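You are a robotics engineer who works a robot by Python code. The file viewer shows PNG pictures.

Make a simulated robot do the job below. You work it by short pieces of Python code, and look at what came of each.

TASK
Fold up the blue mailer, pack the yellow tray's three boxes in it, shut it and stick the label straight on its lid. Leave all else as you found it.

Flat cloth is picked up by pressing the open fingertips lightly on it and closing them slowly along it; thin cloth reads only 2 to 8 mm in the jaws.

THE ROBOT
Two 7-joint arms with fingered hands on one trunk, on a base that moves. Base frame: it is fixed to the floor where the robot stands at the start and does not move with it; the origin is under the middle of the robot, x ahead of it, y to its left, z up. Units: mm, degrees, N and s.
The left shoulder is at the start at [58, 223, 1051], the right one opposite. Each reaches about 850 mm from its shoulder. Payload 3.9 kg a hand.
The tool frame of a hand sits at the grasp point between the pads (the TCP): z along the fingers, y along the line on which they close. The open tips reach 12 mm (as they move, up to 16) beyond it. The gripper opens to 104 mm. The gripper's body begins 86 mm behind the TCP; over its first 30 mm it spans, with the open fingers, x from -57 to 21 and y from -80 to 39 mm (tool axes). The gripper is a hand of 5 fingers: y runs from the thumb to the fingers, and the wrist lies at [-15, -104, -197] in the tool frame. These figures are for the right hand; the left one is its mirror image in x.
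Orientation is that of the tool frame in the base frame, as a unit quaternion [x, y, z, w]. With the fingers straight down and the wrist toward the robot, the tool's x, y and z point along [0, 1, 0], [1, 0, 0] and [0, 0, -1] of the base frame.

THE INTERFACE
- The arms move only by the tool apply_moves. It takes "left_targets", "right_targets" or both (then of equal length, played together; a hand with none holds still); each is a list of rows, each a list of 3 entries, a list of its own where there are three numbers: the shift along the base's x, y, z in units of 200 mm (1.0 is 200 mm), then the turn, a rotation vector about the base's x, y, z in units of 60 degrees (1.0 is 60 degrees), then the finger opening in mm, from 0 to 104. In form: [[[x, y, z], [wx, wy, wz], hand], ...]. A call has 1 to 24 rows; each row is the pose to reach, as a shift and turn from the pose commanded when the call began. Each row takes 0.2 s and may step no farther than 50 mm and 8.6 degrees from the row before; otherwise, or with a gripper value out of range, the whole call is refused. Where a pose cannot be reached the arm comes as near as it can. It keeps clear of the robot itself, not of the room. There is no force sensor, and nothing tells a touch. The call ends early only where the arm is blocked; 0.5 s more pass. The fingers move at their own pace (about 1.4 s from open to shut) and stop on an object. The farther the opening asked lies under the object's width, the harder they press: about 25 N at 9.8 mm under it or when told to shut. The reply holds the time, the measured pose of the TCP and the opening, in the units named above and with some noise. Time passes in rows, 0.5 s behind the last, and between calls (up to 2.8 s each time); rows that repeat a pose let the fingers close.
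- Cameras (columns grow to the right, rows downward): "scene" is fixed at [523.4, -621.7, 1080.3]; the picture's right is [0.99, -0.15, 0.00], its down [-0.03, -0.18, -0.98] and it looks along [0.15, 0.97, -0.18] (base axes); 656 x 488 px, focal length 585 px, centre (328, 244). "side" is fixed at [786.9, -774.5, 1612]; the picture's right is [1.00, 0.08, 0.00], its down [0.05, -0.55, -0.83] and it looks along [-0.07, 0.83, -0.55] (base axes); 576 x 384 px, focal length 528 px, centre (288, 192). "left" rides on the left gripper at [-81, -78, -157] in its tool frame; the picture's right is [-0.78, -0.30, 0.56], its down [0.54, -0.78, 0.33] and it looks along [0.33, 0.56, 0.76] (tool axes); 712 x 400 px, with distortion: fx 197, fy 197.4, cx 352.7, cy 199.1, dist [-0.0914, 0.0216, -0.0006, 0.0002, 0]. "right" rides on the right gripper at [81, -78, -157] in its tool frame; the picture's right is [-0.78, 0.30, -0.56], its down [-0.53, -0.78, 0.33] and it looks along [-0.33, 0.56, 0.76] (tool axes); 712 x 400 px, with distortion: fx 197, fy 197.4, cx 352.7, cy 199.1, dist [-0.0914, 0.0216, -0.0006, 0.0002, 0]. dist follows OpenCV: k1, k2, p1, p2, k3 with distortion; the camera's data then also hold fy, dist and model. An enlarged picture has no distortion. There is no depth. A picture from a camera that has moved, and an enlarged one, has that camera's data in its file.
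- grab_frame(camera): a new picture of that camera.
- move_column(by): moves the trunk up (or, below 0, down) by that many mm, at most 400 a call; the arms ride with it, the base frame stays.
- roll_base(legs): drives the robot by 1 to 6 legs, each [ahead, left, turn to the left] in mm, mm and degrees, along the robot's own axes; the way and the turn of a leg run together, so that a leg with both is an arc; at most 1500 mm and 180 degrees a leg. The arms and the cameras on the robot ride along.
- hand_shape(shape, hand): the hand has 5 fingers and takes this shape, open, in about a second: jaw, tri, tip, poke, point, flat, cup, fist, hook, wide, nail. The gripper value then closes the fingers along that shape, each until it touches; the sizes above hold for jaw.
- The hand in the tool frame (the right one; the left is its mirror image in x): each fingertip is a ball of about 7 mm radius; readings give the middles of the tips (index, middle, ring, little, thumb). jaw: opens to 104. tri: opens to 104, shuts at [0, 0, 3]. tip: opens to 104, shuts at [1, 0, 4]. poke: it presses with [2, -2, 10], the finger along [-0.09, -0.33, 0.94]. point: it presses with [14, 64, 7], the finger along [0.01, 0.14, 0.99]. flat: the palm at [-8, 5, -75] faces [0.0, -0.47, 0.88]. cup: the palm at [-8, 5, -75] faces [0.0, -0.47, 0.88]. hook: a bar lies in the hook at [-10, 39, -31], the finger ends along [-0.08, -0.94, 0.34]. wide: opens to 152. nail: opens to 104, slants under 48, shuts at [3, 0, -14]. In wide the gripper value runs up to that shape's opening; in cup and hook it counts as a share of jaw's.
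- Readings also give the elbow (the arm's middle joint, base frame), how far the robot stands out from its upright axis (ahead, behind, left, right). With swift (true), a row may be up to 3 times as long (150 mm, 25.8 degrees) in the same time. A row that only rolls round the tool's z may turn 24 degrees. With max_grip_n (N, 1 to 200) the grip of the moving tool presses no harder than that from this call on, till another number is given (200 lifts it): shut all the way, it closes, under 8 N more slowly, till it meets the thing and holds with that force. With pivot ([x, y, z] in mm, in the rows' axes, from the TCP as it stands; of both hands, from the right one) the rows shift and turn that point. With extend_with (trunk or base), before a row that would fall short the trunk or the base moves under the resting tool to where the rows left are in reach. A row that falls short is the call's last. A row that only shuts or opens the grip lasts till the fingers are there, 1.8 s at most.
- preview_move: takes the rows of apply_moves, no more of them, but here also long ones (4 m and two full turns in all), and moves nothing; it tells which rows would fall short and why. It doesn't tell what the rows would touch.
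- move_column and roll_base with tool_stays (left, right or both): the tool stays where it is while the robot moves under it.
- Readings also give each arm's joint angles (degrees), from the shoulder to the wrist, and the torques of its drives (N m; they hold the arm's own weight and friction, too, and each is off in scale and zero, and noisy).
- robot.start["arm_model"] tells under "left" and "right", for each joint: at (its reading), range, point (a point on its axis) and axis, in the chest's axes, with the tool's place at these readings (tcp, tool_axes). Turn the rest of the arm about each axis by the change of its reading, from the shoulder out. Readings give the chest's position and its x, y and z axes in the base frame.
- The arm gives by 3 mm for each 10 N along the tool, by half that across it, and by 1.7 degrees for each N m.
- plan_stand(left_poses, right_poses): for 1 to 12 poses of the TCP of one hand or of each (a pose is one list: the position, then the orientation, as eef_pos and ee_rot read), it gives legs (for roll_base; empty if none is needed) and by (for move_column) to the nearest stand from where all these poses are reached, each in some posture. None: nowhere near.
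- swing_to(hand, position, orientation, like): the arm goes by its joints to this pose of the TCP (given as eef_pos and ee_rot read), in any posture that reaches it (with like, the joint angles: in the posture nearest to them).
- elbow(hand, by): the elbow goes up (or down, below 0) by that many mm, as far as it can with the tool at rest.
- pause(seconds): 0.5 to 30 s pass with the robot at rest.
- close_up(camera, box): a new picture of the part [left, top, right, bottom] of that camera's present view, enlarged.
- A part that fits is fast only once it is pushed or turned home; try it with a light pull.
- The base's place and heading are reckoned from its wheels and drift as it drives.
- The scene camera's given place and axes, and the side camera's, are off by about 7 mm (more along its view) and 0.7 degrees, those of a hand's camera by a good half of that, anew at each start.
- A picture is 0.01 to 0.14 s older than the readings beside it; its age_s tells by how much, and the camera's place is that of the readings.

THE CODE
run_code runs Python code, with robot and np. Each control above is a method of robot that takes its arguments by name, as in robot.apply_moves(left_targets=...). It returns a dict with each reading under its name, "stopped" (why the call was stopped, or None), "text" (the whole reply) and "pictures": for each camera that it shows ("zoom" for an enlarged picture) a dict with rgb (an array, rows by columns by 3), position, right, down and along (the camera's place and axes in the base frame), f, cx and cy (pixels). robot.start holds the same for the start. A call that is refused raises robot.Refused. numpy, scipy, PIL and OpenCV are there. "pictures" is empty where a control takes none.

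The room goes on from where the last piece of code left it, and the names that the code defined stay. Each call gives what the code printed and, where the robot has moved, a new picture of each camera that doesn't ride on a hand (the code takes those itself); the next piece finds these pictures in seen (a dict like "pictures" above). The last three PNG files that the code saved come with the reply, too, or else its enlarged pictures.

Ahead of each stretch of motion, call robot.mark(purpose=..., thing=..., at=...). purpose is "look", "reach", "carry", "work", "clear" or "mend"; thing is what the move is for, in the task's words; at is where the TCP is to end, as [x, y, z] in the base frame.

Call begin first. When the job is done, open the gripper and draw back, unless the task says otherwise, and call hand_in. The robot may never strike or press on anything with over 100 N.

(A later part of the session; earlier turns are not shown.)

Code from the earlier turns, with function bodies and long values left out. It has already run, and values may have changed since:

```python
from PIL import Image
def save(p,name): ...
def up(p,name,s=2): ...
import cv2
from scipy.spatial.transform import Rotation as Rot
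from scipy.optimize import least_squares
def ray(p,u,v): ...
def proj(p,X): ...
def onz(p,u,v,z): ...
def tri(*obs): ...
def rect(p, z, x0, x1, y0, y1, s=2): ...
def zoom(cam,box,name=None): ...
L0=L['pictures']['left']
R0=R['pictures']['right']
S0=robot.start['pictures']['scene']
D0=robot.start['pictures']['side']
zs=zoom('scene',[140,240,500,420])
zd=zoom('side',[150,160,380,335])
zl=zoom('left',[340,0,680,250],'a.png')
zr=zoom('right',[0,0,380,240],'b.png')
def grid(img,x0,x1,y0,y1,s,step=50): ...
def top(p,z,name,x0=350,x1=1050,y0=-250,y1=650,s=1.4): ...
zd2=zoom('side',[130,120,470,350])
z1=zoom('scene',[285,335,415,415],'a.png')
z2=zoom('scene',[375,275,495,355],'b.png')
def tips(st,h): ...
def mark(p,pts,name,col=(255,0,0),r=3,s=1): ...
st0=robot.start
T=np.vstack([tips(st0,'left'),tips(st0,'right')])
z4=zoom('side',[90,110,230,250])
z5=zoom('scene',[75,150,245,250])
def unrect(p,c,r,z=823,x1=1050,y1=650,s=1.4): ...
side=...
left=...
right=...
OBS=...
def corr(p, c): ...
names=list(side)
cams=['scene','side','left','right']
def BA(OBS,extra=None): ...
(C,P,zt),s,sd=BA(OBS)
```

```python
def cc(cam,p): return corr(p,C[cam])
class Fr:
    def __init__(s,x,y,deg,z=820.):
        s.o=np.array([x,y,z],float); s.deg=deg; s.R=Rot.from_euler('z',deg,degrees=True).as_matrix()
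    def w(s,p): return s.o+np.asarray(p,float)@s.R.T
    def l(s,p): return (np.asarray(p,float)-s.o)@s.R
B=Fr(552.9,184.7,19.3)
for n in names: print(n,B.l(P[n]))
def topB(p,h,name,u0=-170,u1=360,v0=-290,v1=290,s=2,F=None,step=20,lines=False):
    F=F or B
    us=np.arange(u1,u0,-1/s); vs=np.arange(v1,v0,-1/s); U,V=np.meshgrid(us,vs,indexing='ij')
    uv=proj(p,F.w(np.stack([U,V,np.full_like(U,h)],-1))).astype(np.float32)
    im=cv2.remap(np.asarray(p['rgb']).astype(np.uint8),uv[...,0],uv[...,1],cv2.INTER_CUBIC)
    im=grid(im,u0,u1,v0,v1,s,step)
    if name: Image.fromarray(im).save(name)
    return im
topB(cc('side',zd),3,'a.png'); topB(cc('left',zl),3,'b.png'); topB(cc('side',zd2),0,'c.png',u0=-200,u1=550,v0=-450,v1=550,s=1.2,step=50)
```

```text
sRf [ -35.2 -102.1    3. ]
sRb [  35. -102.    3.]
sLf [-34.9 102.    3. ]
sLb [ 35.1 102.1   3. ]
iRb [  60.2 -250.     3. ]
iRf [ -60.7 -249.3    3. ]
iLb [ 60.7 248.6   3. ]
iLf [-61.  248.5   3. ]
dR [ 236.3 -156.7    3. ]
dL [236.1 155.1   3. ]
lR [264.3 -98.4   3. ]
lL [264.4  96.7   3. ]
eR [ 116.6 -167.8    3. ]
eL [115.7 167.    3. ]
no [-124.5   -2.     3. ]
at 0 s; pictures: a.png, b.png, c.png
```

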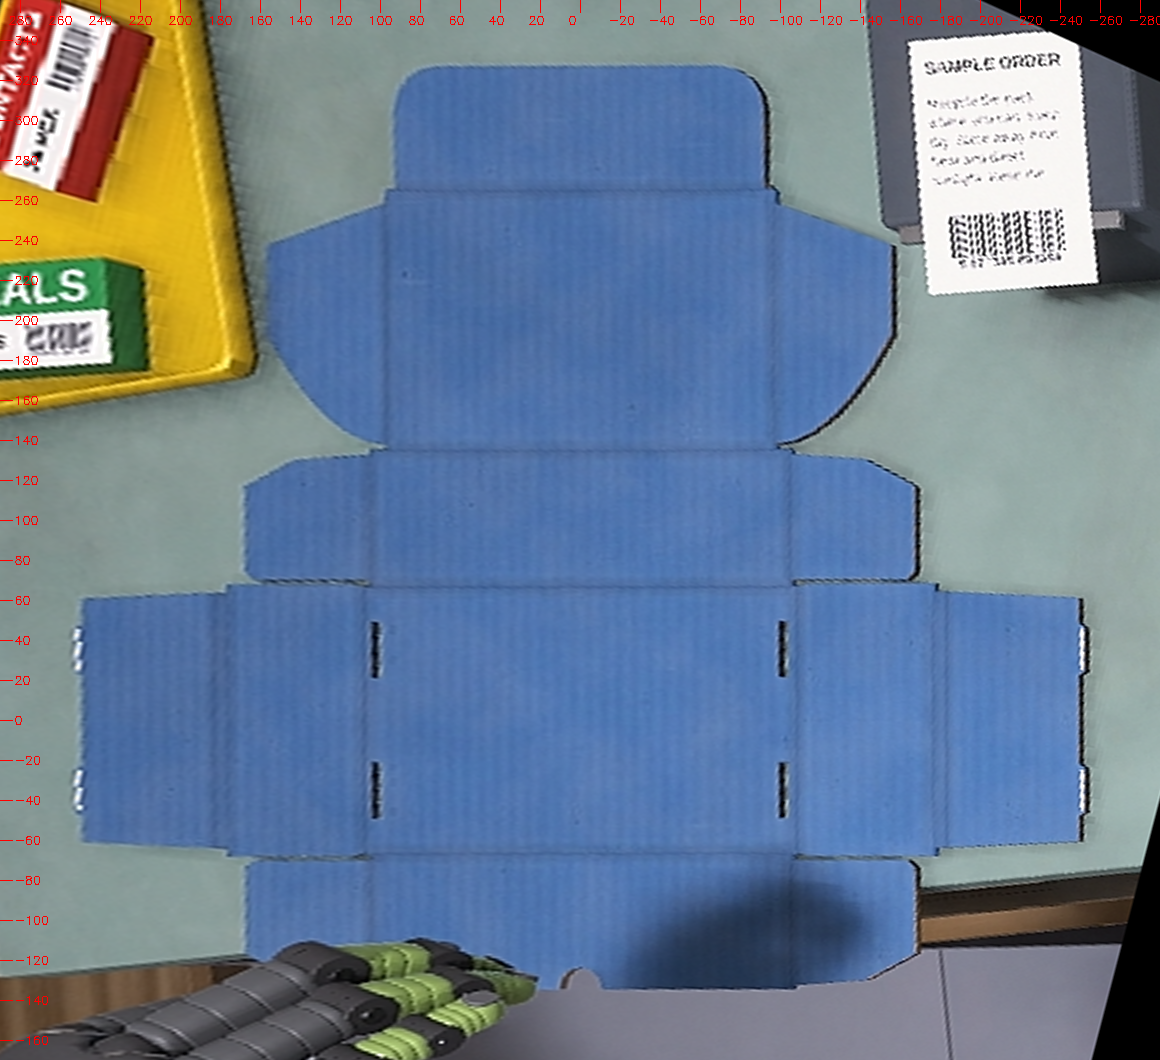

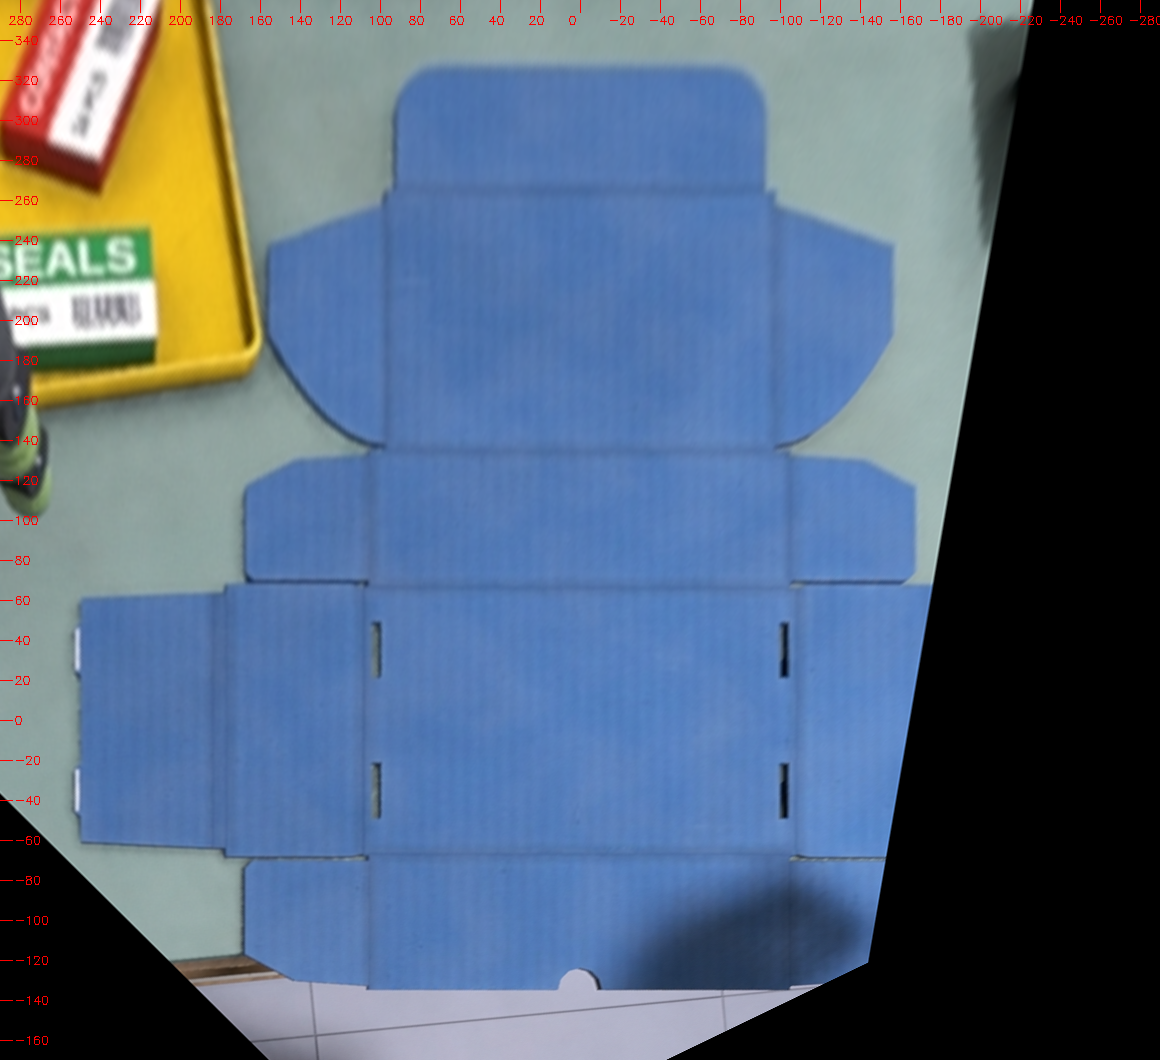

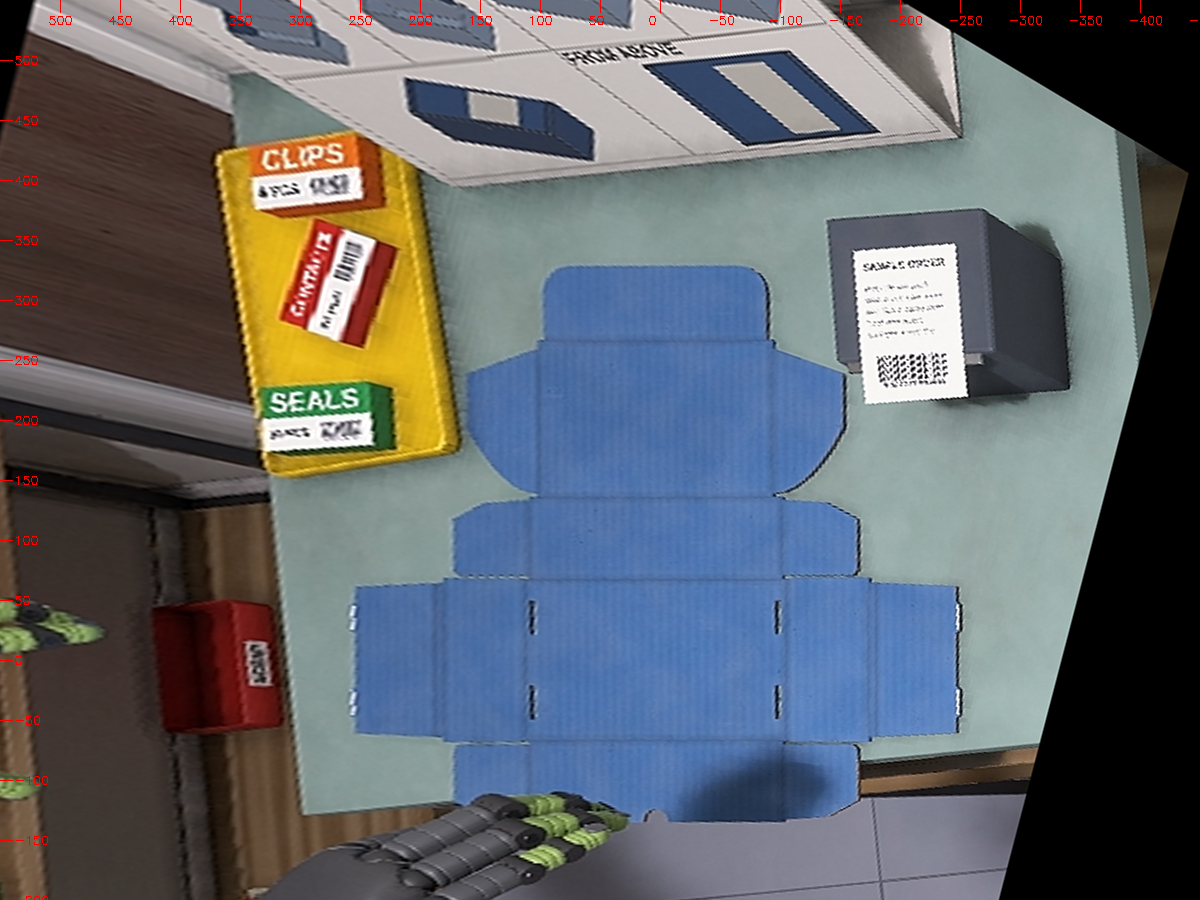

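```python
za=zoom('scene',[165,170,245,240]); zb=zoom('scene',[70,180,160,240]); zc=zoom('right',[300,160,420,230]); ze=zoom('right',[290,255,400,320]); zf=zoom('left',[290,160,400,225]); zg=zoom('left',[320,260,430,325])
def A(p): return np.asarray(p['rgb']).astype(np.uint8)
def gam(im,g=0.6): return (255*(im/255.)**g).astype(np.uint8)
Image.fromarray(np.hstack([A(za),A(zb)])).save('a.png')
Image.fromarray(np.vstack([np.hstack([gam(A(zc)),gam(A(ze))]),np.hstack([A(zf),A(zg)])])).save('b.png')
zh=zoom('side',[110,200,190,250],'c.png')
```

```text
at 0 s; pictures: a.png, b.png, c.png
```

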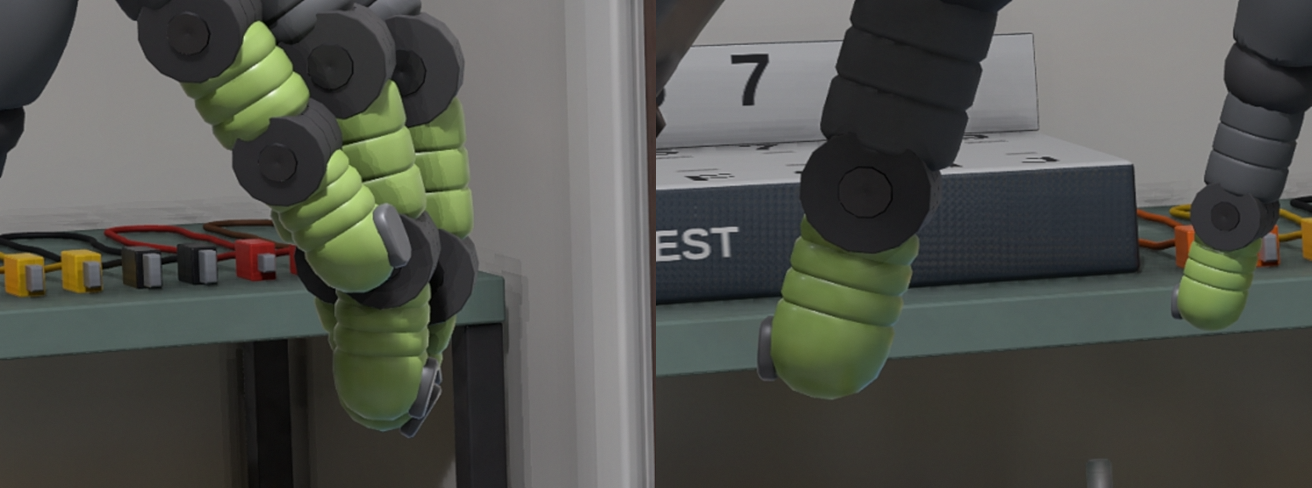

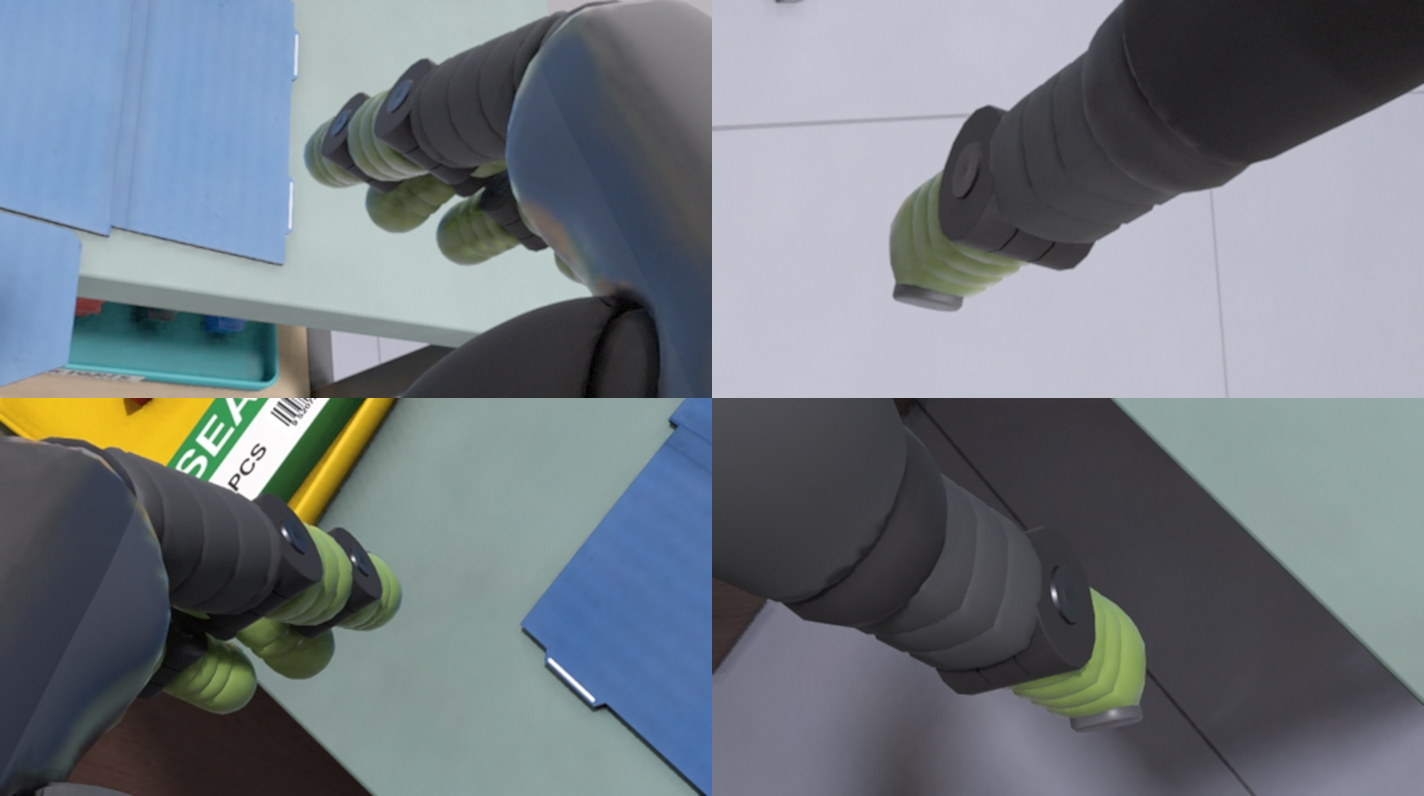

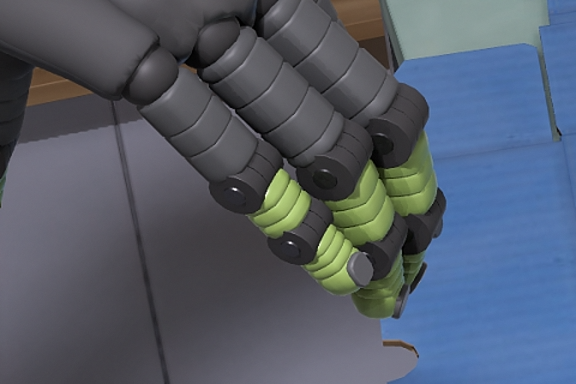

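```python
print('base front',[B.l(onz(cc('left',L0),1130/2,640/2,z)) for z in (100,200,300)],[onz(cc('right',R0),410/2,612/2,z) for z in (100,200,300)])
print([tri((cc('left',L0),1272/2,559/2),(cc('right',R0),332/2,650/2))], [tri((cc('left',L0),1213/2,608/2),(cc('right',R0),332/2,650/2))], [tri((cc('left',L0),1213/2,608/2),(cc('right',R0),401/2,647/2))])
zp1=zoom('scene',[480,270,656,390],'a.png'); zp2=zoom('side',[320,240,430,335]); 
zt1=zoom('scene',[275,225,435,300]); zt2=zoom('side',[250,135,365,200]); zt3=zoom('left',[270,105,375,190])
Image.fromarray(np.vstack([cv2.resize(A(zt1),(1312,976))[150:800],np.pad(cv2.resize(A(zt2),(1152,768)),((0,0),(0,160),(0,0)))])).save('b.png'); up(zt3,'c.png')
```

```text
base front [array([-374.4,  159.8, -720. ]), array([-351.6,  166.8, -620. ]), array([-328.7,  173.8, -520. ])] [array([256.7,  52.4, 100. ]), array([266. ,  54.4, 200. ]), array([275.3,  56.3, 300. ])]
[(array([236.8, 114.6, 458.9]), [11.6, 11.6])] [(array([184.3, 126.2, 242.3]), [0.4, 0.4])] [(array([ 138.9,   25.5, -130.3]), [22.5, 22.5])]
at 0 s; pictures: a.png, b.png, c.png
```

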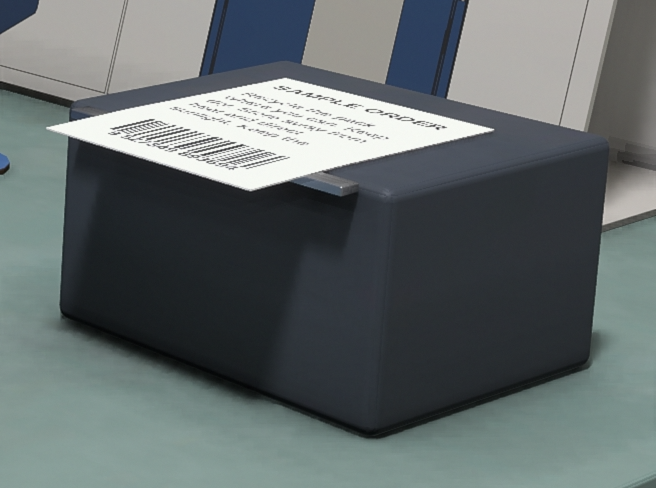

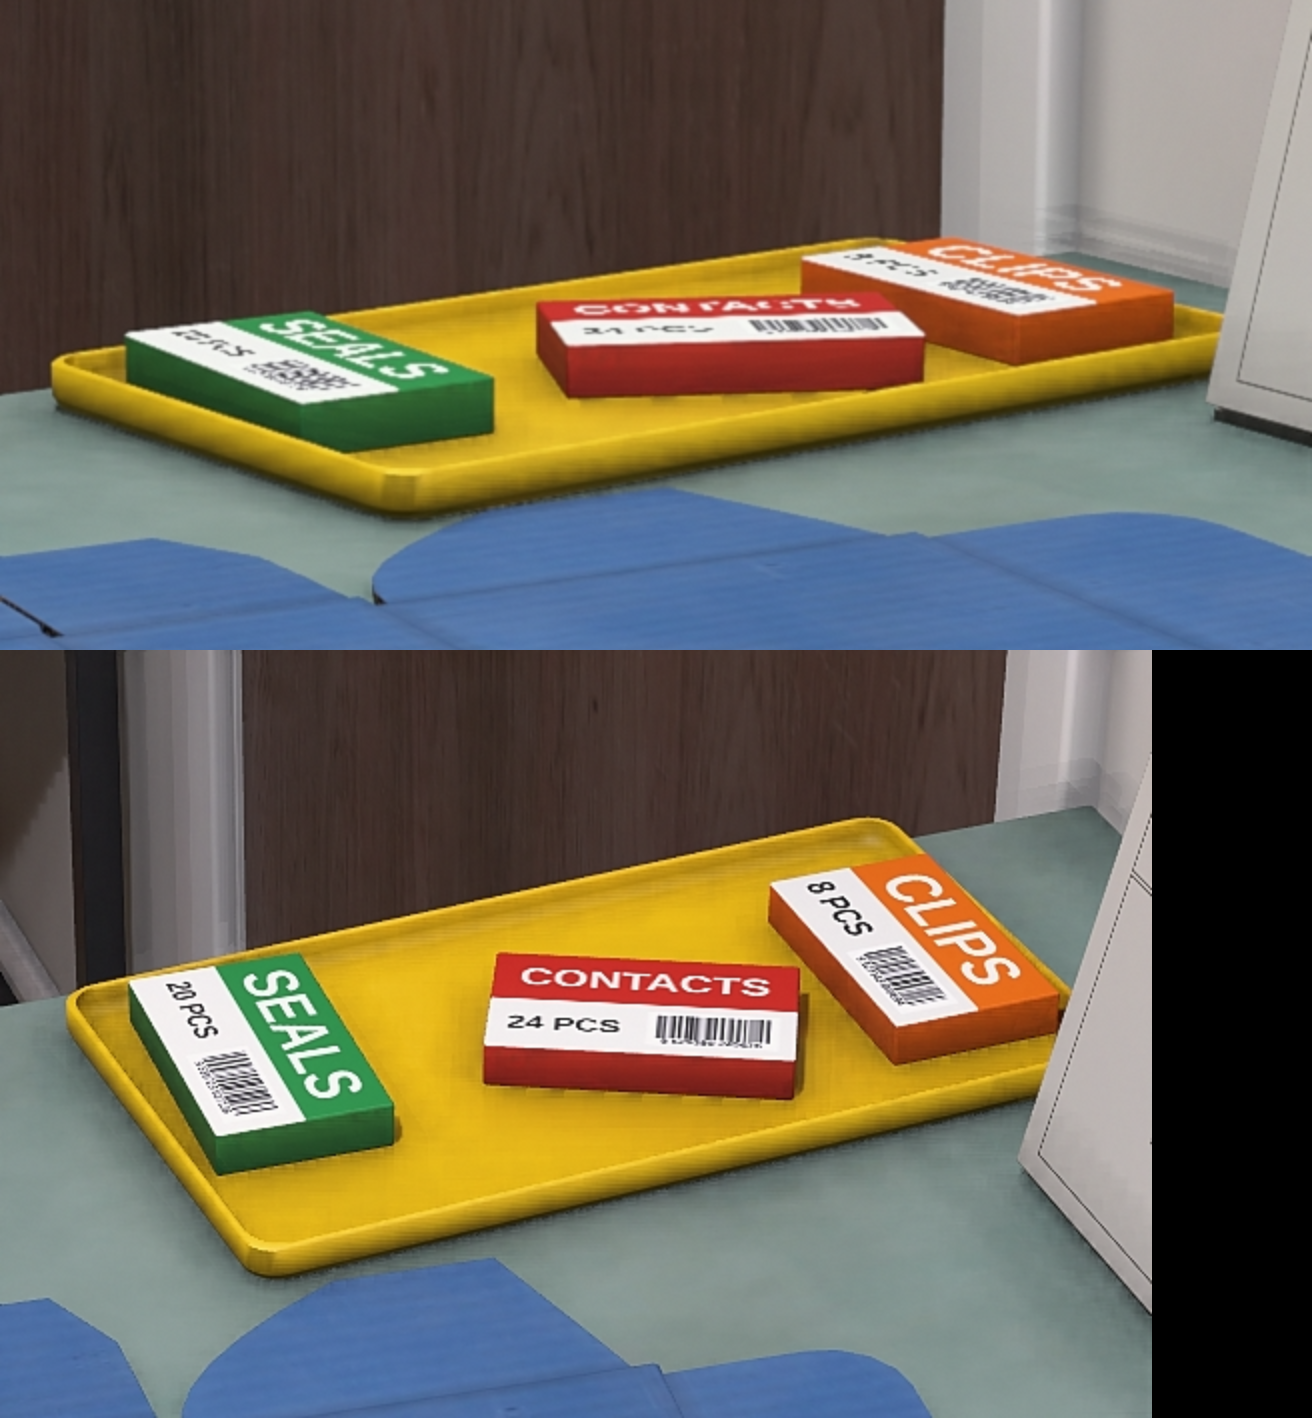

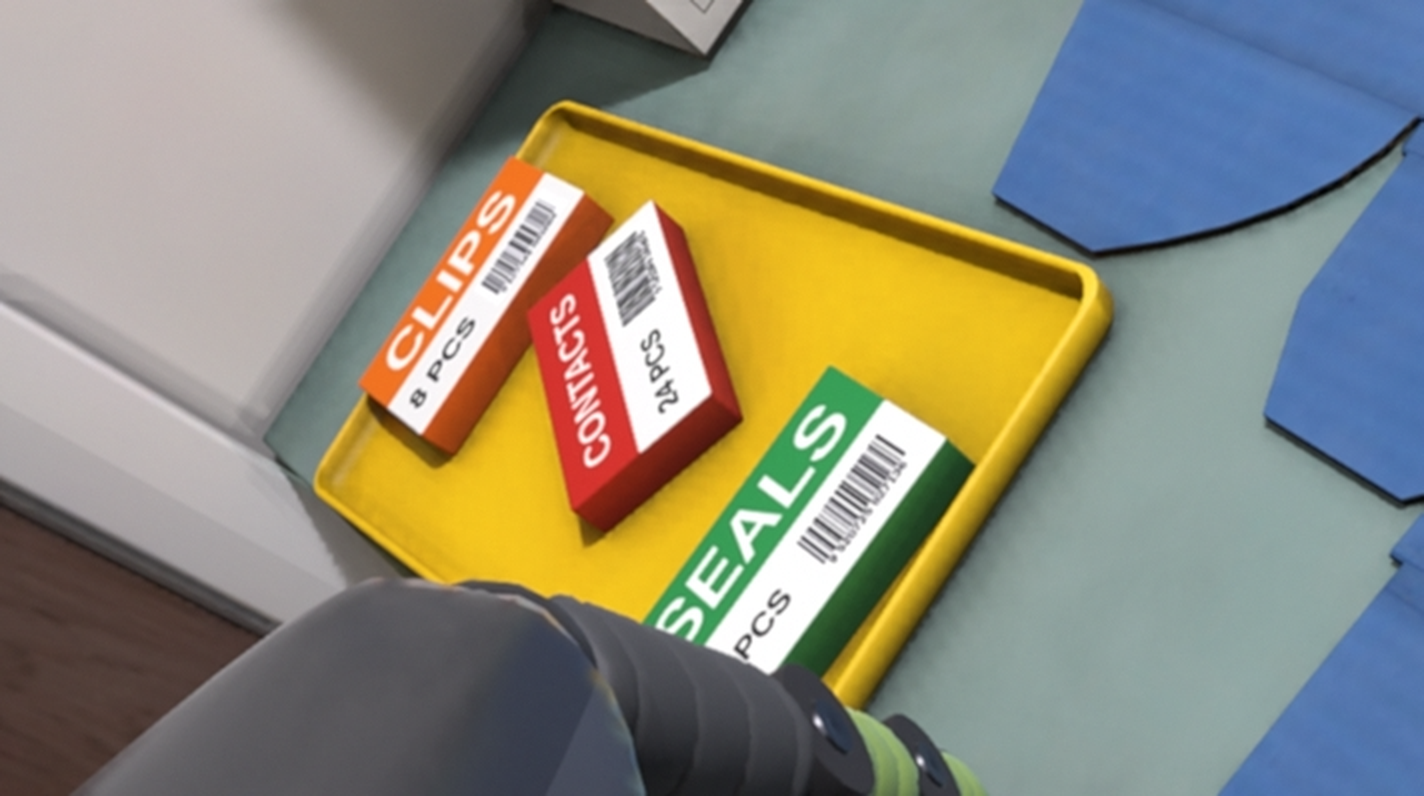

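```python
sp1,sp2=cc('scene',zp1),cc('side',zp2)
LAB=[]
for a,b in [((46,128),(105,131)),((252,190),(168,238)),((494,129),(386,181)),((286,78),(314,81))]:
    X,r=tri((sp1,*a),(sp2,*b)); LAB.append(X); print('label',B.l(X),r)
LAB=np.array(LAB); print([np.linalg.norm(LAB[i]-LAB[(i+1)%4]).round(1) for i in range(4)])
for a,b in [((385,192),(250,254)),((609,140),(457,200)),((68,100),(147,95)),((297,61),(339,47)),((358,187),(241,238))]:
    X,r=tri((sp1,*a),(sp2,*b)); print('printer',B.l(X),r)
s1,s2,s3=cc('scene',zt1),cc('side',zt2),cc('left',zt3)
def f1(x,y): return (s1,x/2,(y+150)/2)
def f2(x,y): return (s2,x/2,(y-650)/2)
def f3(x,y): return (s3,x/2,y/2)
BOX={}
for n,cs in dict(green=[[f1(125,332),f2(128,979)],[f1(303,406),f2(217,1136),f3(946,438)],[f1(494,377),f2(393,1104),f3(831,365)],[f1(310,311),f2(301,954)]],
   red=[[f1(537,302),f2(497,953),f3(573,508)],[f1(568,347),f2(484,1044),f3(713,394)],[f1(925,336),f2(796,1061),f3(652,200)],[f1(880,293),f2(801,968),f3(527,311)]],
   orange=[[f1(801,256),f2(769,882),f3(420,435)],[f1(1019,316),f2(894,1024),f3(585,192)],[f1(1174,291),f2(1059,992),f3(511,155)],[f1(950,237),f2(928,854),f3(359,384)]]).items():
    Q=[]
    for o in cs:
        X,r=tri(*o); Q.append(X); print(n,B.l(X),r)
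    BOX[n]=np.array(Q); print(' centre',B.l(BOX[n].mean(0)),[np.linalg.norm(Q[i]-Q[(i+1)%4]).round(1) for i in range(4)])
# door handle, board corners
print('handle end',[ (B.l(X),r) for X,r in [tri((cc('scene',S0),331,162),(cc('side',D0),316,60),(cc('left',L0),329/2,394/2))]])
print('board TL',[ (B.l(X),r) for X,r in [tri((cc('scene',S0),454,118),(cc('side',D0),387,78))]])
print('board BL',[ (B.l(X),r) for X,r in [tri((cc('scene',S0),422,270),(cc('side',D0),352,180))]])
print('door',[ (B.l(X),r) for X,r in [tri((cc('scene',S0),375,137),(cc('side',D0),348,48),(cc('left',L0),315/2,281/2))]])
```

```text
label [ 185.8 -247.2   74.1] [0.2, 0.2]
label [ 191.  -324.1   74.2] [0.1, 0.1]
label [ 305.  -315.7   75.3] [0.3, 0.3]
label [ 300.2 -239.5   75. ] [0.4, 0.4]
[np.float64(77.0), np.float64(114.3), np.float64(76.3), np.float64(114.7)]
printer [ 224.5 -342.    73.5] [0.6, 0.6]
printer [ 333.8 -334.    72.7] [0.1, 0.1]
printer [ 214.4 -227.3   74.7] [0.8, 0.8]
printer [ 323.4 -221.4   75.7] [1.7, 1.7]
printer [ 224.8 -331.7   72.6] [0.3, 0.3]
green [168.8 299.6  18.1] [0.4, 0.4]
green [174.5 212.5  16.9] [0.4, 0.3, 0.1]
green [225.2 215.5  17.6] [0.4, 0.4, 0.2]
green [220.3 302.2  17.7] [0.9, 0.9]
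 centre [197.2 257.4  17.6] [np.float64(87.2), np.float64(50.8), np.float64(86.8), np.float64(51.6)]
red [275.8 287.5  17.7] [0.3, 0.3, 0.0]
red [258.4 240.   17. ] [0.3, 0.6, 0.4]
red [340.8 209.8  17.2] [0.6, 0.6, 0.2]
red [358.5 257.7  17.7] [0.6, 0.5, 0.1]
 centre [308.4 248.8  17.4] [np.float64(50.6), np.float64(87.8), np.float64(51.1), np.float64(87.9)]
orange [365.4 307.3  17.8] [0.4, 0.4, 0.2]
orange [374.2 219.9  17.6] [0.4, 0.6, 0.3]
orange [425.6 225.3  17.9] [0.5, 0.5, 0.2]
orange [416.3 312.3  17.6] [1.2, 1.1, 0.2]
 centre [395.4 266.2  17.7] [np.float64(87.8), np.float64(51.7), np.float64(87.5), np.float64(51.2)]
handle end [(array([413.1, 590.8, 198.8]), [2.2, 2.1, 0.8])]
board TL [(array([462.7, 168.2, 296.7]), [3.2, 3.2])]
board BL [(array([392.5, 165.6,   4.4]), [1.1, 1.1])]
door [(array([480.1, 486.2, 263.1]), [1.6, 2.3, 2.7])]
at 0 s; pictures: none, as the robot has not moved
```

```python
AM=robot.start['arm_model']
def fk(h,q):
    m=AM[h]; Rm=np.eye(3); t=np.zeros(3); pts=[]
    for i in range(7):
        a=np.array(m['axis'][i]); a=a/np.linalg.norm(a); p=np.array(m['point'][i])
        pts.append(Rm@p+t)
        Ri=Rot.from_rotvec(a*np.radians(q[i]-m['at'][i])).as_matrix()
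        t=Rm@(p-Ri@p)+t; Rm=Rm@Ri
    return Rm@np.array(m['tcp'])+t, Rm@np.array(m['tool_axes']).T, np.array(pts)
R_DOWN=np.array([[0,1,0],[1,0,0],[0,0,-1.]]).T
def ori(yaw,pitch=0,roll=0,F=None):
    # yaw of tool y from +u; pitch>0 tips the fingers forward (wrist lower); roll about the horizontal heading
    F=F or B
    return F.R@Rot.from_euler('z',yaw,degrees=True).as_matrix()@Rot.from_euler('x',roll,degrees=True).as_matrix()@Rot.from_euler('y',-pitch,degrees=True).as_matrix()@R_DOWN
def chest(u,v,dz,pitch):
    Rm=B.R@Rot.from_euler('y',pitch,degrees=True).as_matrix()
    p=B.w([u+16,v,0]); p[2]=1056+dz
    return p,Rm
def ik(h,Pw,Rw,ch,q0=None,n=1):
    p,Rc=ch; Pc=Rc.T@(Pw-p); Rt=Rc.T@Rw; rg=np.array(AM[h]['range']); mid=rg.mean(1); half=(rg[:,1]-rg[:,0])/2
    def res(q):
        t,Rm,_=fk(h,q)
        return np.r_[t-Pc,Rot.from_matrix(Rm@Rt.T).as_rotvec()*300,2*((q-mid)/half)**3]
    q0=np.array(AM[h]['at']) if q0 is None else q0
    s=least_squares(res,np.clip(q0,rg[:,0]+1,rg[:,1]-1),bounds=(rg[:,0],rg[:,1]),max_nfev=60)
    el=p+Rc@fk(h,s.x)[2][3]
    return s.x,np.linalg.norm(s.fun[:6]),B.l(el)
def tool(h,p):
    p=np.array(p,float)
    if h=='left': p=p*[-1,1,1]
    return p
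FLAT=[0,106,-19]
def tcp_for(h,pt,Rw,off): return B.w(pt)-Rw@tool(h,off)
keys=[('right','front0',(-125,-70,-12),(40,39,0),FLAT),('right','front1',(-40,-70,45),(30,25,0),FLAT),('right','back0',(105,-80,9),(75,20,0),FLAT),('right','side0',(-30,-215,9),(75,20,0),FLAT),
('right','pinch',(0,-105,20),(90,0,0),(0,0,0)),('right','label',(200,-285,74),(4,60,0),(0,0,0)),('left','hold',(20,40,10),(-30,0,0),(0,0,0)),('left','wall',(-67,0,30),(0,0,0),(0,0,0)),('left','pinch',(0,105,20),(-90,0,0),(0,0,0)),('left','box',(197,257,10),(0,0,0),(0,0,0)),('left','box3',(395,266,10),(5,15,0),(0,0,0))]
for u,dz,pt in [(-520,0,9.7),(-520,130,4),(-450,0,9.7),(-450,130,4)]:
    print(u,dz)
    for h,n,p,o,off in keys:
        Rw=ori(*o); q0=np.array([22.8,67.1,23.8,120.3,70.9,-98.9,19.4]) if h=='left' else None
        q,e,el=ik(h,tcp_for(h,p,Rw,off),Rw,chest(u,0,dz,pt),q0)
        print('  ',h,n,q.round(0),round(e,1),el.round(0))
```

```text
-520 0
   right front0 [ -18.   46.  -19.  136. -164.   14. -169.] 0.0 [-555. -457.   15.]
   right front1 [  25.   52.  -39.  144. -164.   59. -139.] 1.8 [-393. -475.   30.]
   right back0 [ 113.   33. -144.   68. -160.  -46. -111.] 0.0 [-189. -395.  276.]
   right side0 [ 113.   59. -147.   81. -164.  -54. -126.] 57.8 [-291. -501.  254.]
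   right pinch [ 135.   27. -147.  116.  -99.    4. -172.] 116.7 [-215. -364.  389.]
   right label [  38.   22.   -7.   89. -164.   18. -172.] 1.3 [-302. -343.  -29.]
   left hold [ 83.  32. -73. 104.  55. -72.  41.] 0.0 [-187.  377.  155.]
   left wall [ 111.   19. -102.  118.   59.  -85.  103.] 0.0 [-156.  311.  288.]
   left pinch [ 84.  39. -69.  88. 103. -74. -45.] 0.0 [-206.  411.  167.]
   left box [ 84.  32. -62.  62.  53. -67.  27.] 0.0 [-187.  379.  161.]
   left box3 [ 91.   6. -38.   7.  32. -30.   8.] 73.1 [-140.  242.  196.]
-520 130
   right front0 [ -15.   43.  -33.  109. -164.   -7. -172.] 12.3 [-531. -440.  125.]
   right front1 [  -9.   31.  -22.  127. -164.   39. -172.] 3.5 [-510. -387.   82.]
   right back0 [  85.   27. -139.   49. -156.  -50. -121.] 0.0 [-174. -364.  303.]
   right side0 [  92.   55. -144.   76. -164.  -49. -134.] 0.0 [-270. -488.  342.]
   right pinch [ 106.   24. -147.   85. -164.  -27. -117.] 51.4 [-165. -348.  411.]
   right label [  28.   21.  -12.   71. -164.   -5. -172.] 5.9 [-323. -336.   89.]
   left hold [ 60.  29. -72.  97.  39. -62.  37.] 0.0 [-219.  365.  203.]
   left wall [ 76.  20. -97. 112.  32. -88.  97.] 0.0 [-167.  316.  265.]
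   left pinch [ 62.  35. -65.  82.  93. -67. -55.] 0.0 [-225.  394.  223.]
   left box [ 66.  27. -60.  53.  46. -53.  25.] 0.0 [-198.  356.  232.]
   left box3 [ 74.   5. -33.   7.  24. -19.  12.] 97.4 [-152.  241.  271.]
-450 0
   right front0 [ -35.   48.  -12.  141. -164.    7. -172.] 16.7 [-537. -467.   59.]
   right front1 [   4.   46.  -25.  144. -162.   49. -154.] 56.4 [-401. -456.   -3.]
   right back0 [ 120.   42. -147.   89. -161.  -35. -116.] 0.0 [-156. -438.  298.]
   right side0 [ 111.   69. -147.   93. -164.  -48. -134.] 89.3 [-266. -526.  239.]
   right pinch [ 139.   30. -147.  125.  -99.    7. -172.] 89.9 [-161. -380.  398.]
   right label [  26.   22.   -1.  106. -164.   24. -172.] 2.3 [-289. -347.  -56.]
   left hold [ 91.  37. -85. 119.  54. -71.  56.] 0.0 [-124.  402.  192.]
   left wall [ 117.   16. -105.  130.   62.  -87.  117.] 0.0 [-88. 291. 320.]
   left pinch [ 82.  47. -69. 106. 101. -70. -35.] 0.0 [-166.  447.  166.]
   left box [ 78.  43. -61.  85.  51. -72.  37.] 0.0 [-158.  432.  149.]
   left box3 [ 93.   7. -61.   8.  55. -34.   8.] 10.0 [-70. 245. 200.]
-450 130
   right front0 [ -26.   47.  -31.  113. -164.  -13. -172.] 35.3 [-495. -456.  153.]
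   right front1 [ -22.   35.  -19.  134. -164.   34. -172.] 20.4 [-498. -408.  111.]
   right back0 [  90.   38. -139.   74. -155.  -37. -130.] 0.0 [-131. -416.  331.]
   right side0 [  94.   64. -147.   88. -164.  -43. -142.] 11.9 [-244. -515.  346.]
   right pinch [ 112.   29. -147.  112. -111.    3. -172.] 59.0 [-113. -374.  439.]
   right label [  14.   22.   -6.   89. -164.   -0. -172.] 10.5 [-322. -347.   68.]
   left hold [ 57.  34. -76. 112.  33. -67.  48.] 0.0 [-168.  389.  198.]
   left wall [  79.   18. -105.  124.   32.  -95.  111.] 0.0 [-89. 302. 278.]
   left pinch [ 57.  43. -66. 100.  89. -63. -45.] 0.0 [-190.  433.  221.]
   left box [ 55.  37. -53.  78.  38. -61.  34.] 0.0 [-179.  407.  202.]
   left box3 [ 74.   6. -45.   7.  37. -22.  11.] 33.9 [-83. 244. 267.]
at 0 s; pictures: none, as the robot has not moved
```

```python
qn=np.array([60,35,-60,100,60,-60,20.])
for u,dz,pt in [(-583,0,9.7),(-520,0,9.7),(-520,130,4),(-450,130,4)]:
    print(u,dz)
    for h,n,p,o,off in keys[:6]:
        Rw=ori(*o)
        q,e,el=ik(h,tcp_for(h,p,Rw,off),Rw,chest(u,0,dz,pt),qn)
        print('  ',h,n,q.round(0),round(e,1),el.round(0))
print(fk('right',AM['left']['at'])[:2])
```

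```text
-583 0
   right front0 [  7.  56. -39. 128. -12. -15.  53.] 0.0 [-521. -488.   33.]
   right front1 [ 43.  54. -52. 133.  21. -53.  45.] 0.0 [-403. -479.   64.]
   right back0 [ 72.  23. -38.  41.  98. -76. -76.] 0.0 [-250. -342.  101.]
   right side0 [ 49.  53. -31.  75. 113. -77. -73.] 0.0 [-384. -480.   81.]
   right pinch [ 87.  29. -69.  68. 104. -78. -55.] 0.0 [-239. -368.  172.]
   right label [ 53.  28. -27.  71. -17. -11.  55.] 0.0 [-315. -371.   28.]
-520 0
   right front0 [ -5.  60. -37. 136. -40. -18.  74.] 0.0 [-496. -502.   56.]
   right front1 [ 44.  61. -60. 144.  10. -55.  57.] 1.8 [-359. -502.   89.]
   right back0 [ 61.  34. -39.  68. 100. -71. -64.] 0.0 [-241. -400.   67.]
   right side0 [ 31.  58. -16.  91. 113. -75. -69.] 0.0 [-382. -499.   70.]
   right pinch [ 85.  38. -69.  88. 103. -74. -45.] 0.0 [-204. -412.  166.]
   right label [ 42.  33. -22.  89. -14. -18.  52.] 0.0 [-302. -397.    3.]
-520 130
   right front0 [-14.  45. -38. 110.  51.  10. -28.] 0.0 [-524. -446.  128.]
   right front1 [  9.  50. -49. 127.  -8. -37.  50.] 0.0 [-433. -465.  142.]
   right back0 [ 50.  28. -42.  49. 105. -65. -85.] 0.0 [-242. -364.  167.]
   right side0 [ 20.  47. -17.  76. 106. -73. -86.] 0.0 [-382. -458.  148.]
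   right pinch [ 62.  35. -66.  82.  93. -67. -54.] 0.0 [-224. -396.  222.]
   right label [ 28.  22. -15.  72.  52.   6. -27.] 0.0 [-323. -342.   92.]
-450 130
   right front0 [-15.  53. -52. 114.  69.  25. -47.] 0.0 [-452. -478.  162.]
   right front1 [  2.  56. -55. 135. -27. -41.  64.] 0.0 [-391. -486.  165.]
   right back0 [ 39.  39. -44.  74. 106. -57. -76.] 0.0 [-233. -421.  157.]
   right side0 [  6.  59. -19.  90. 118. -62. -89.] 0.0 [-372. -502.  189.]
   right pinch [ 57.  43. -67. 100.  89. -63. -44.] 0.0 [-188. -435.  219.]
   right label [ 14.  19.  -5.  89. -19.  -1.  39.] 0.0 [-323. -332.   62.]
(array([ 407.5, -433. ,  -42.7]), array([[-0. ,  1. ,  0.2],
       [ 1. ,  0. ,  0. ],
       [ 0. ,  0.2, -1. ]]))
at 0 s; pictures: none, as the robot has not moved
```

```python
from scipy.interpolate import PchipInterpolator
from scipy.spatial.transform import Slerp
ST={'s':robot.start}
CMD={}; GR={'left':104.,'right':104.}
def sync(st,hs=('left','right')):
    for h in hs: CMD[h]=(np.array(st[h+'_eef_pos'],float),Rot.from_quat(st[h+'_ee_rot']).as_matrix())
def meas(h,st=None):
    st=st or ST['s']; return np.array(st[h+'_eef_pos'],float),Rot.from_quat(st[h+'_ee_rot']).as_matrix()
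def rep(st=None,hs=('left','right')):
    st=st or ST['s']
    if st.get('stopped'): print('STOPPED',st['stopped'])
    for h in hs:
        p,Rm=meas(h,st); e=B.R.T@(p-CMD[h][0]); a=np.degrees(Rot.from_matrix(Rm@CMD[h][1].T).as_rotvec())
        print(h,'tcp',B.l(p),'err',e,'rot',B.R.T@a,'grip',st[h+'_grip_width'],'q',np.round(st[h+'_joint angles']).astype(int).tolist(),'elb',B.l(st[h+'_elbow']).round(0))
robot.mark(purpose='reach',thing='blue mailer',at=B.w([15,45,14]).tolist())
r=robot.move_column(by=130); print(r['stopped'],r['chest position'],r['chest axes'])
r=robot.roll_base(legs=[[109.5,10.2,19.2]]); ST['s']=r; sync(r); print(r['text'])
```

```text
None [-21.0, 1.9, 1190.0] [[0.9996, -0.0001, -0.0299], [0.0, 1.0, -0.0018], [0.0299, 0.0018, 0.9996]]
time_s: 4.2
left_eef_pos: [358.6, 573.5, 1073.4]
left_ee_rot: [0.582, 0.814, -0.001, 0.0]
left_grip_width: 103.3
left_shape: jaw
left_fingertips: [[-5.7, 58.3, 3.6], [10.7, 59.1, 4.0], [27.8, 59.5, -0.1], [42.6, 56.4, -18.8], [-0.5, -59.4, 1.7]]
left_joint angles: [24.0, 72.2, 7.1, 114.0, 71.0, -89.7, 20.6]
left_joint torques: [9.25, 12.31, 5.4, 1.65, -0.05, 0.66, 0.18]
left_elbow: [1.1, 558.3, 1106.7]
right_eef_pos: [522.8, 162.6, 1125.3]
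right_ee_rot: [0.581, 0.814, -0.003, 0.001]
right_grip_width: 103.6
right_shape: jaw
right_fingertips: [[6.1, 58.5, 3.7], [-11.7, 59.0, 4.6], [-28.0, 58.9, -0.2], [-43.2, 57.2, -19.1], [0.4, -59.2, 2.5]]
right_joint angles: [106.0, 21.0, -80.2, 109.9, -109.4, 98.3, -94.4]
right_joint torques: [15.85, 0.64, 7.28, -1.82, -0.7, -0.13, 0.06]
right_elbow: [510.7, -175.3, 1270.2]
trunk travel left (down, up): [-304.0, 87.0]
robot x, y, heading: [106.8, 26.5, 18.9]
stands out: [514.0, 364.0, 611.0, 381.0]
chest position: [87.0, 24.5, 1189.2]
chest axes: [[0.9456, 0.324, -0.0303], [-0.3242, 0.946, -0.0021], [0.028, 0.0118, 0.9995]]
at 4 s; pictures: scene, side
```

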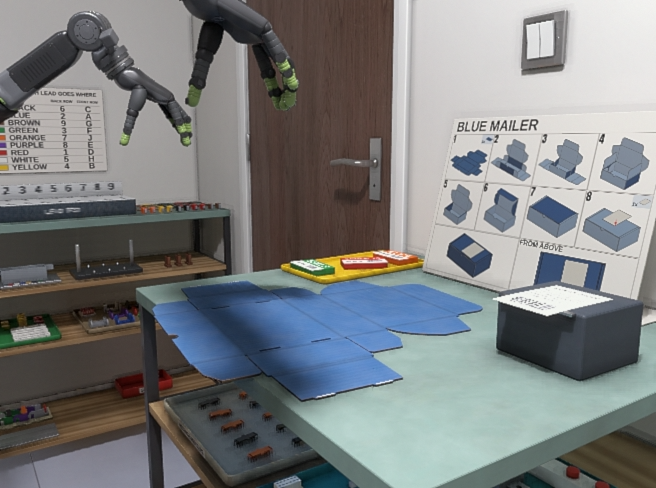

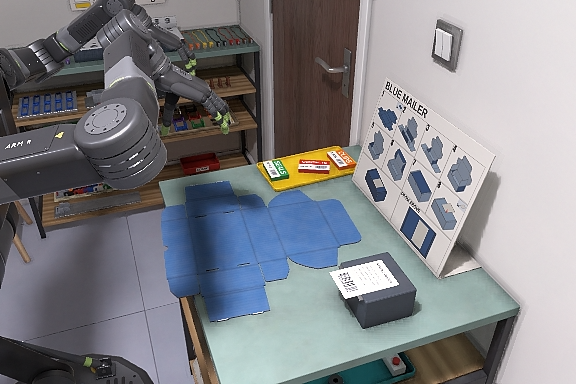

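```python
r=robot.hand_shape(shape='flat',hand='right'); ST['s']=r; print(r['right_fingertips'],r['right_grip_width'],r['right_eef_pos'])
def blank_lines(h=3):
    Ls=[]
    def pl(pts): Ls.append(np.array([(u,v,h) for u,v in pts],float))
    pl([(-67,-107.5),(67,-107.5),(67,107.5),(-67,107.5),(-67,-107.5)])
    for s in(1,-1):
        pl([(-67,107.5*s),(-68,177.5*s),(-64,177.5*s),(-61,249.3*s),(61,249.3*s),(64,177.5*s),(68,177.5*s),(67,107.5*s)])
        for u in(-35,35): pl([(u-14,102*s),(u+14,102*s)])
        pl([(135,0),(135,105*s),(130,142*s),(116,167.4*s),(70,167.4*s)]); pl([(-135,0),(-135,105*s),(-130,142*s),(-116,167.4*s),(-70,167.4*s)])
        pl([(264.4,0),(264.4,97.5*s),(135,97.5*s)]); pl([(257,97.5*s),(236,156*s),(192,156*s)]); pl([(327,0),(327,80*s)])
    return Ls
def draw(p,Ls,name=None,F=None,s=1,col=(255,60,0),pts=None,im=None):
    F=F or B
    if im is None:
        im=A(p).copy()
        if s!=1: im=cv2.resize(im,None,fx=s,fy=s,interpolation=cv2.INTER_CUBIC)
    for Lq in Ls:
        D=np.vstack([np.linspace(Lq[i],Lq[i+1],8) for i in range(len(Lq)-1)])
        q=(proj(p,F.w(D))+0.5)*s-0.5
        if np.all(np.abs(q)<6000): cv2.polylines(im,[np.round(q*16).astype(np.int32)],False,col,1,cv2.LINE_AA,4)
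    if pts is not None:
        for X in pts:
            q=(proj(p,X)+0.5)*s-0.5; rr=7*p['f']*s/((X-p['position'])@p['along'])
            if np.all(np.abs(q)<6000) and rr>0: cv2.circle(im,(int(q[0]),int(q[1])),int(rr),(255,0,255),1,cv2.LINE_AA)
    if name: Image.fromarray(im).save(name)
    return im
T=np.vstack([tips(r,'left'),tips(r,'right')])
zs1=cc('scene',zoom('scene',[100,0,340,160])); draw(zs1,[],'a.png',s=2,pts=T)
zr1=cc('right',zoom('right',[110,60,400,290])); draw(zr1,blank_lines(),'b.png',s=2,pts=T[5:])
zl1=cc('left',zoom('left',[370,20,600,170])); draw(zl1,blank_lines(),'c.png',s=2)
```

```text
[[12.4, 94.0, -21.5], [-9.8, 103.1, -17.4], [-31.6, 92.4, -19.3], [-53.4, 71.9, -30.8], [47.6, 51.9, -45.5]] 0.0 [521.0, 161.4, 1127.5]
at 5 s; pictures: scene, side, a.png, b.png, c.png
```

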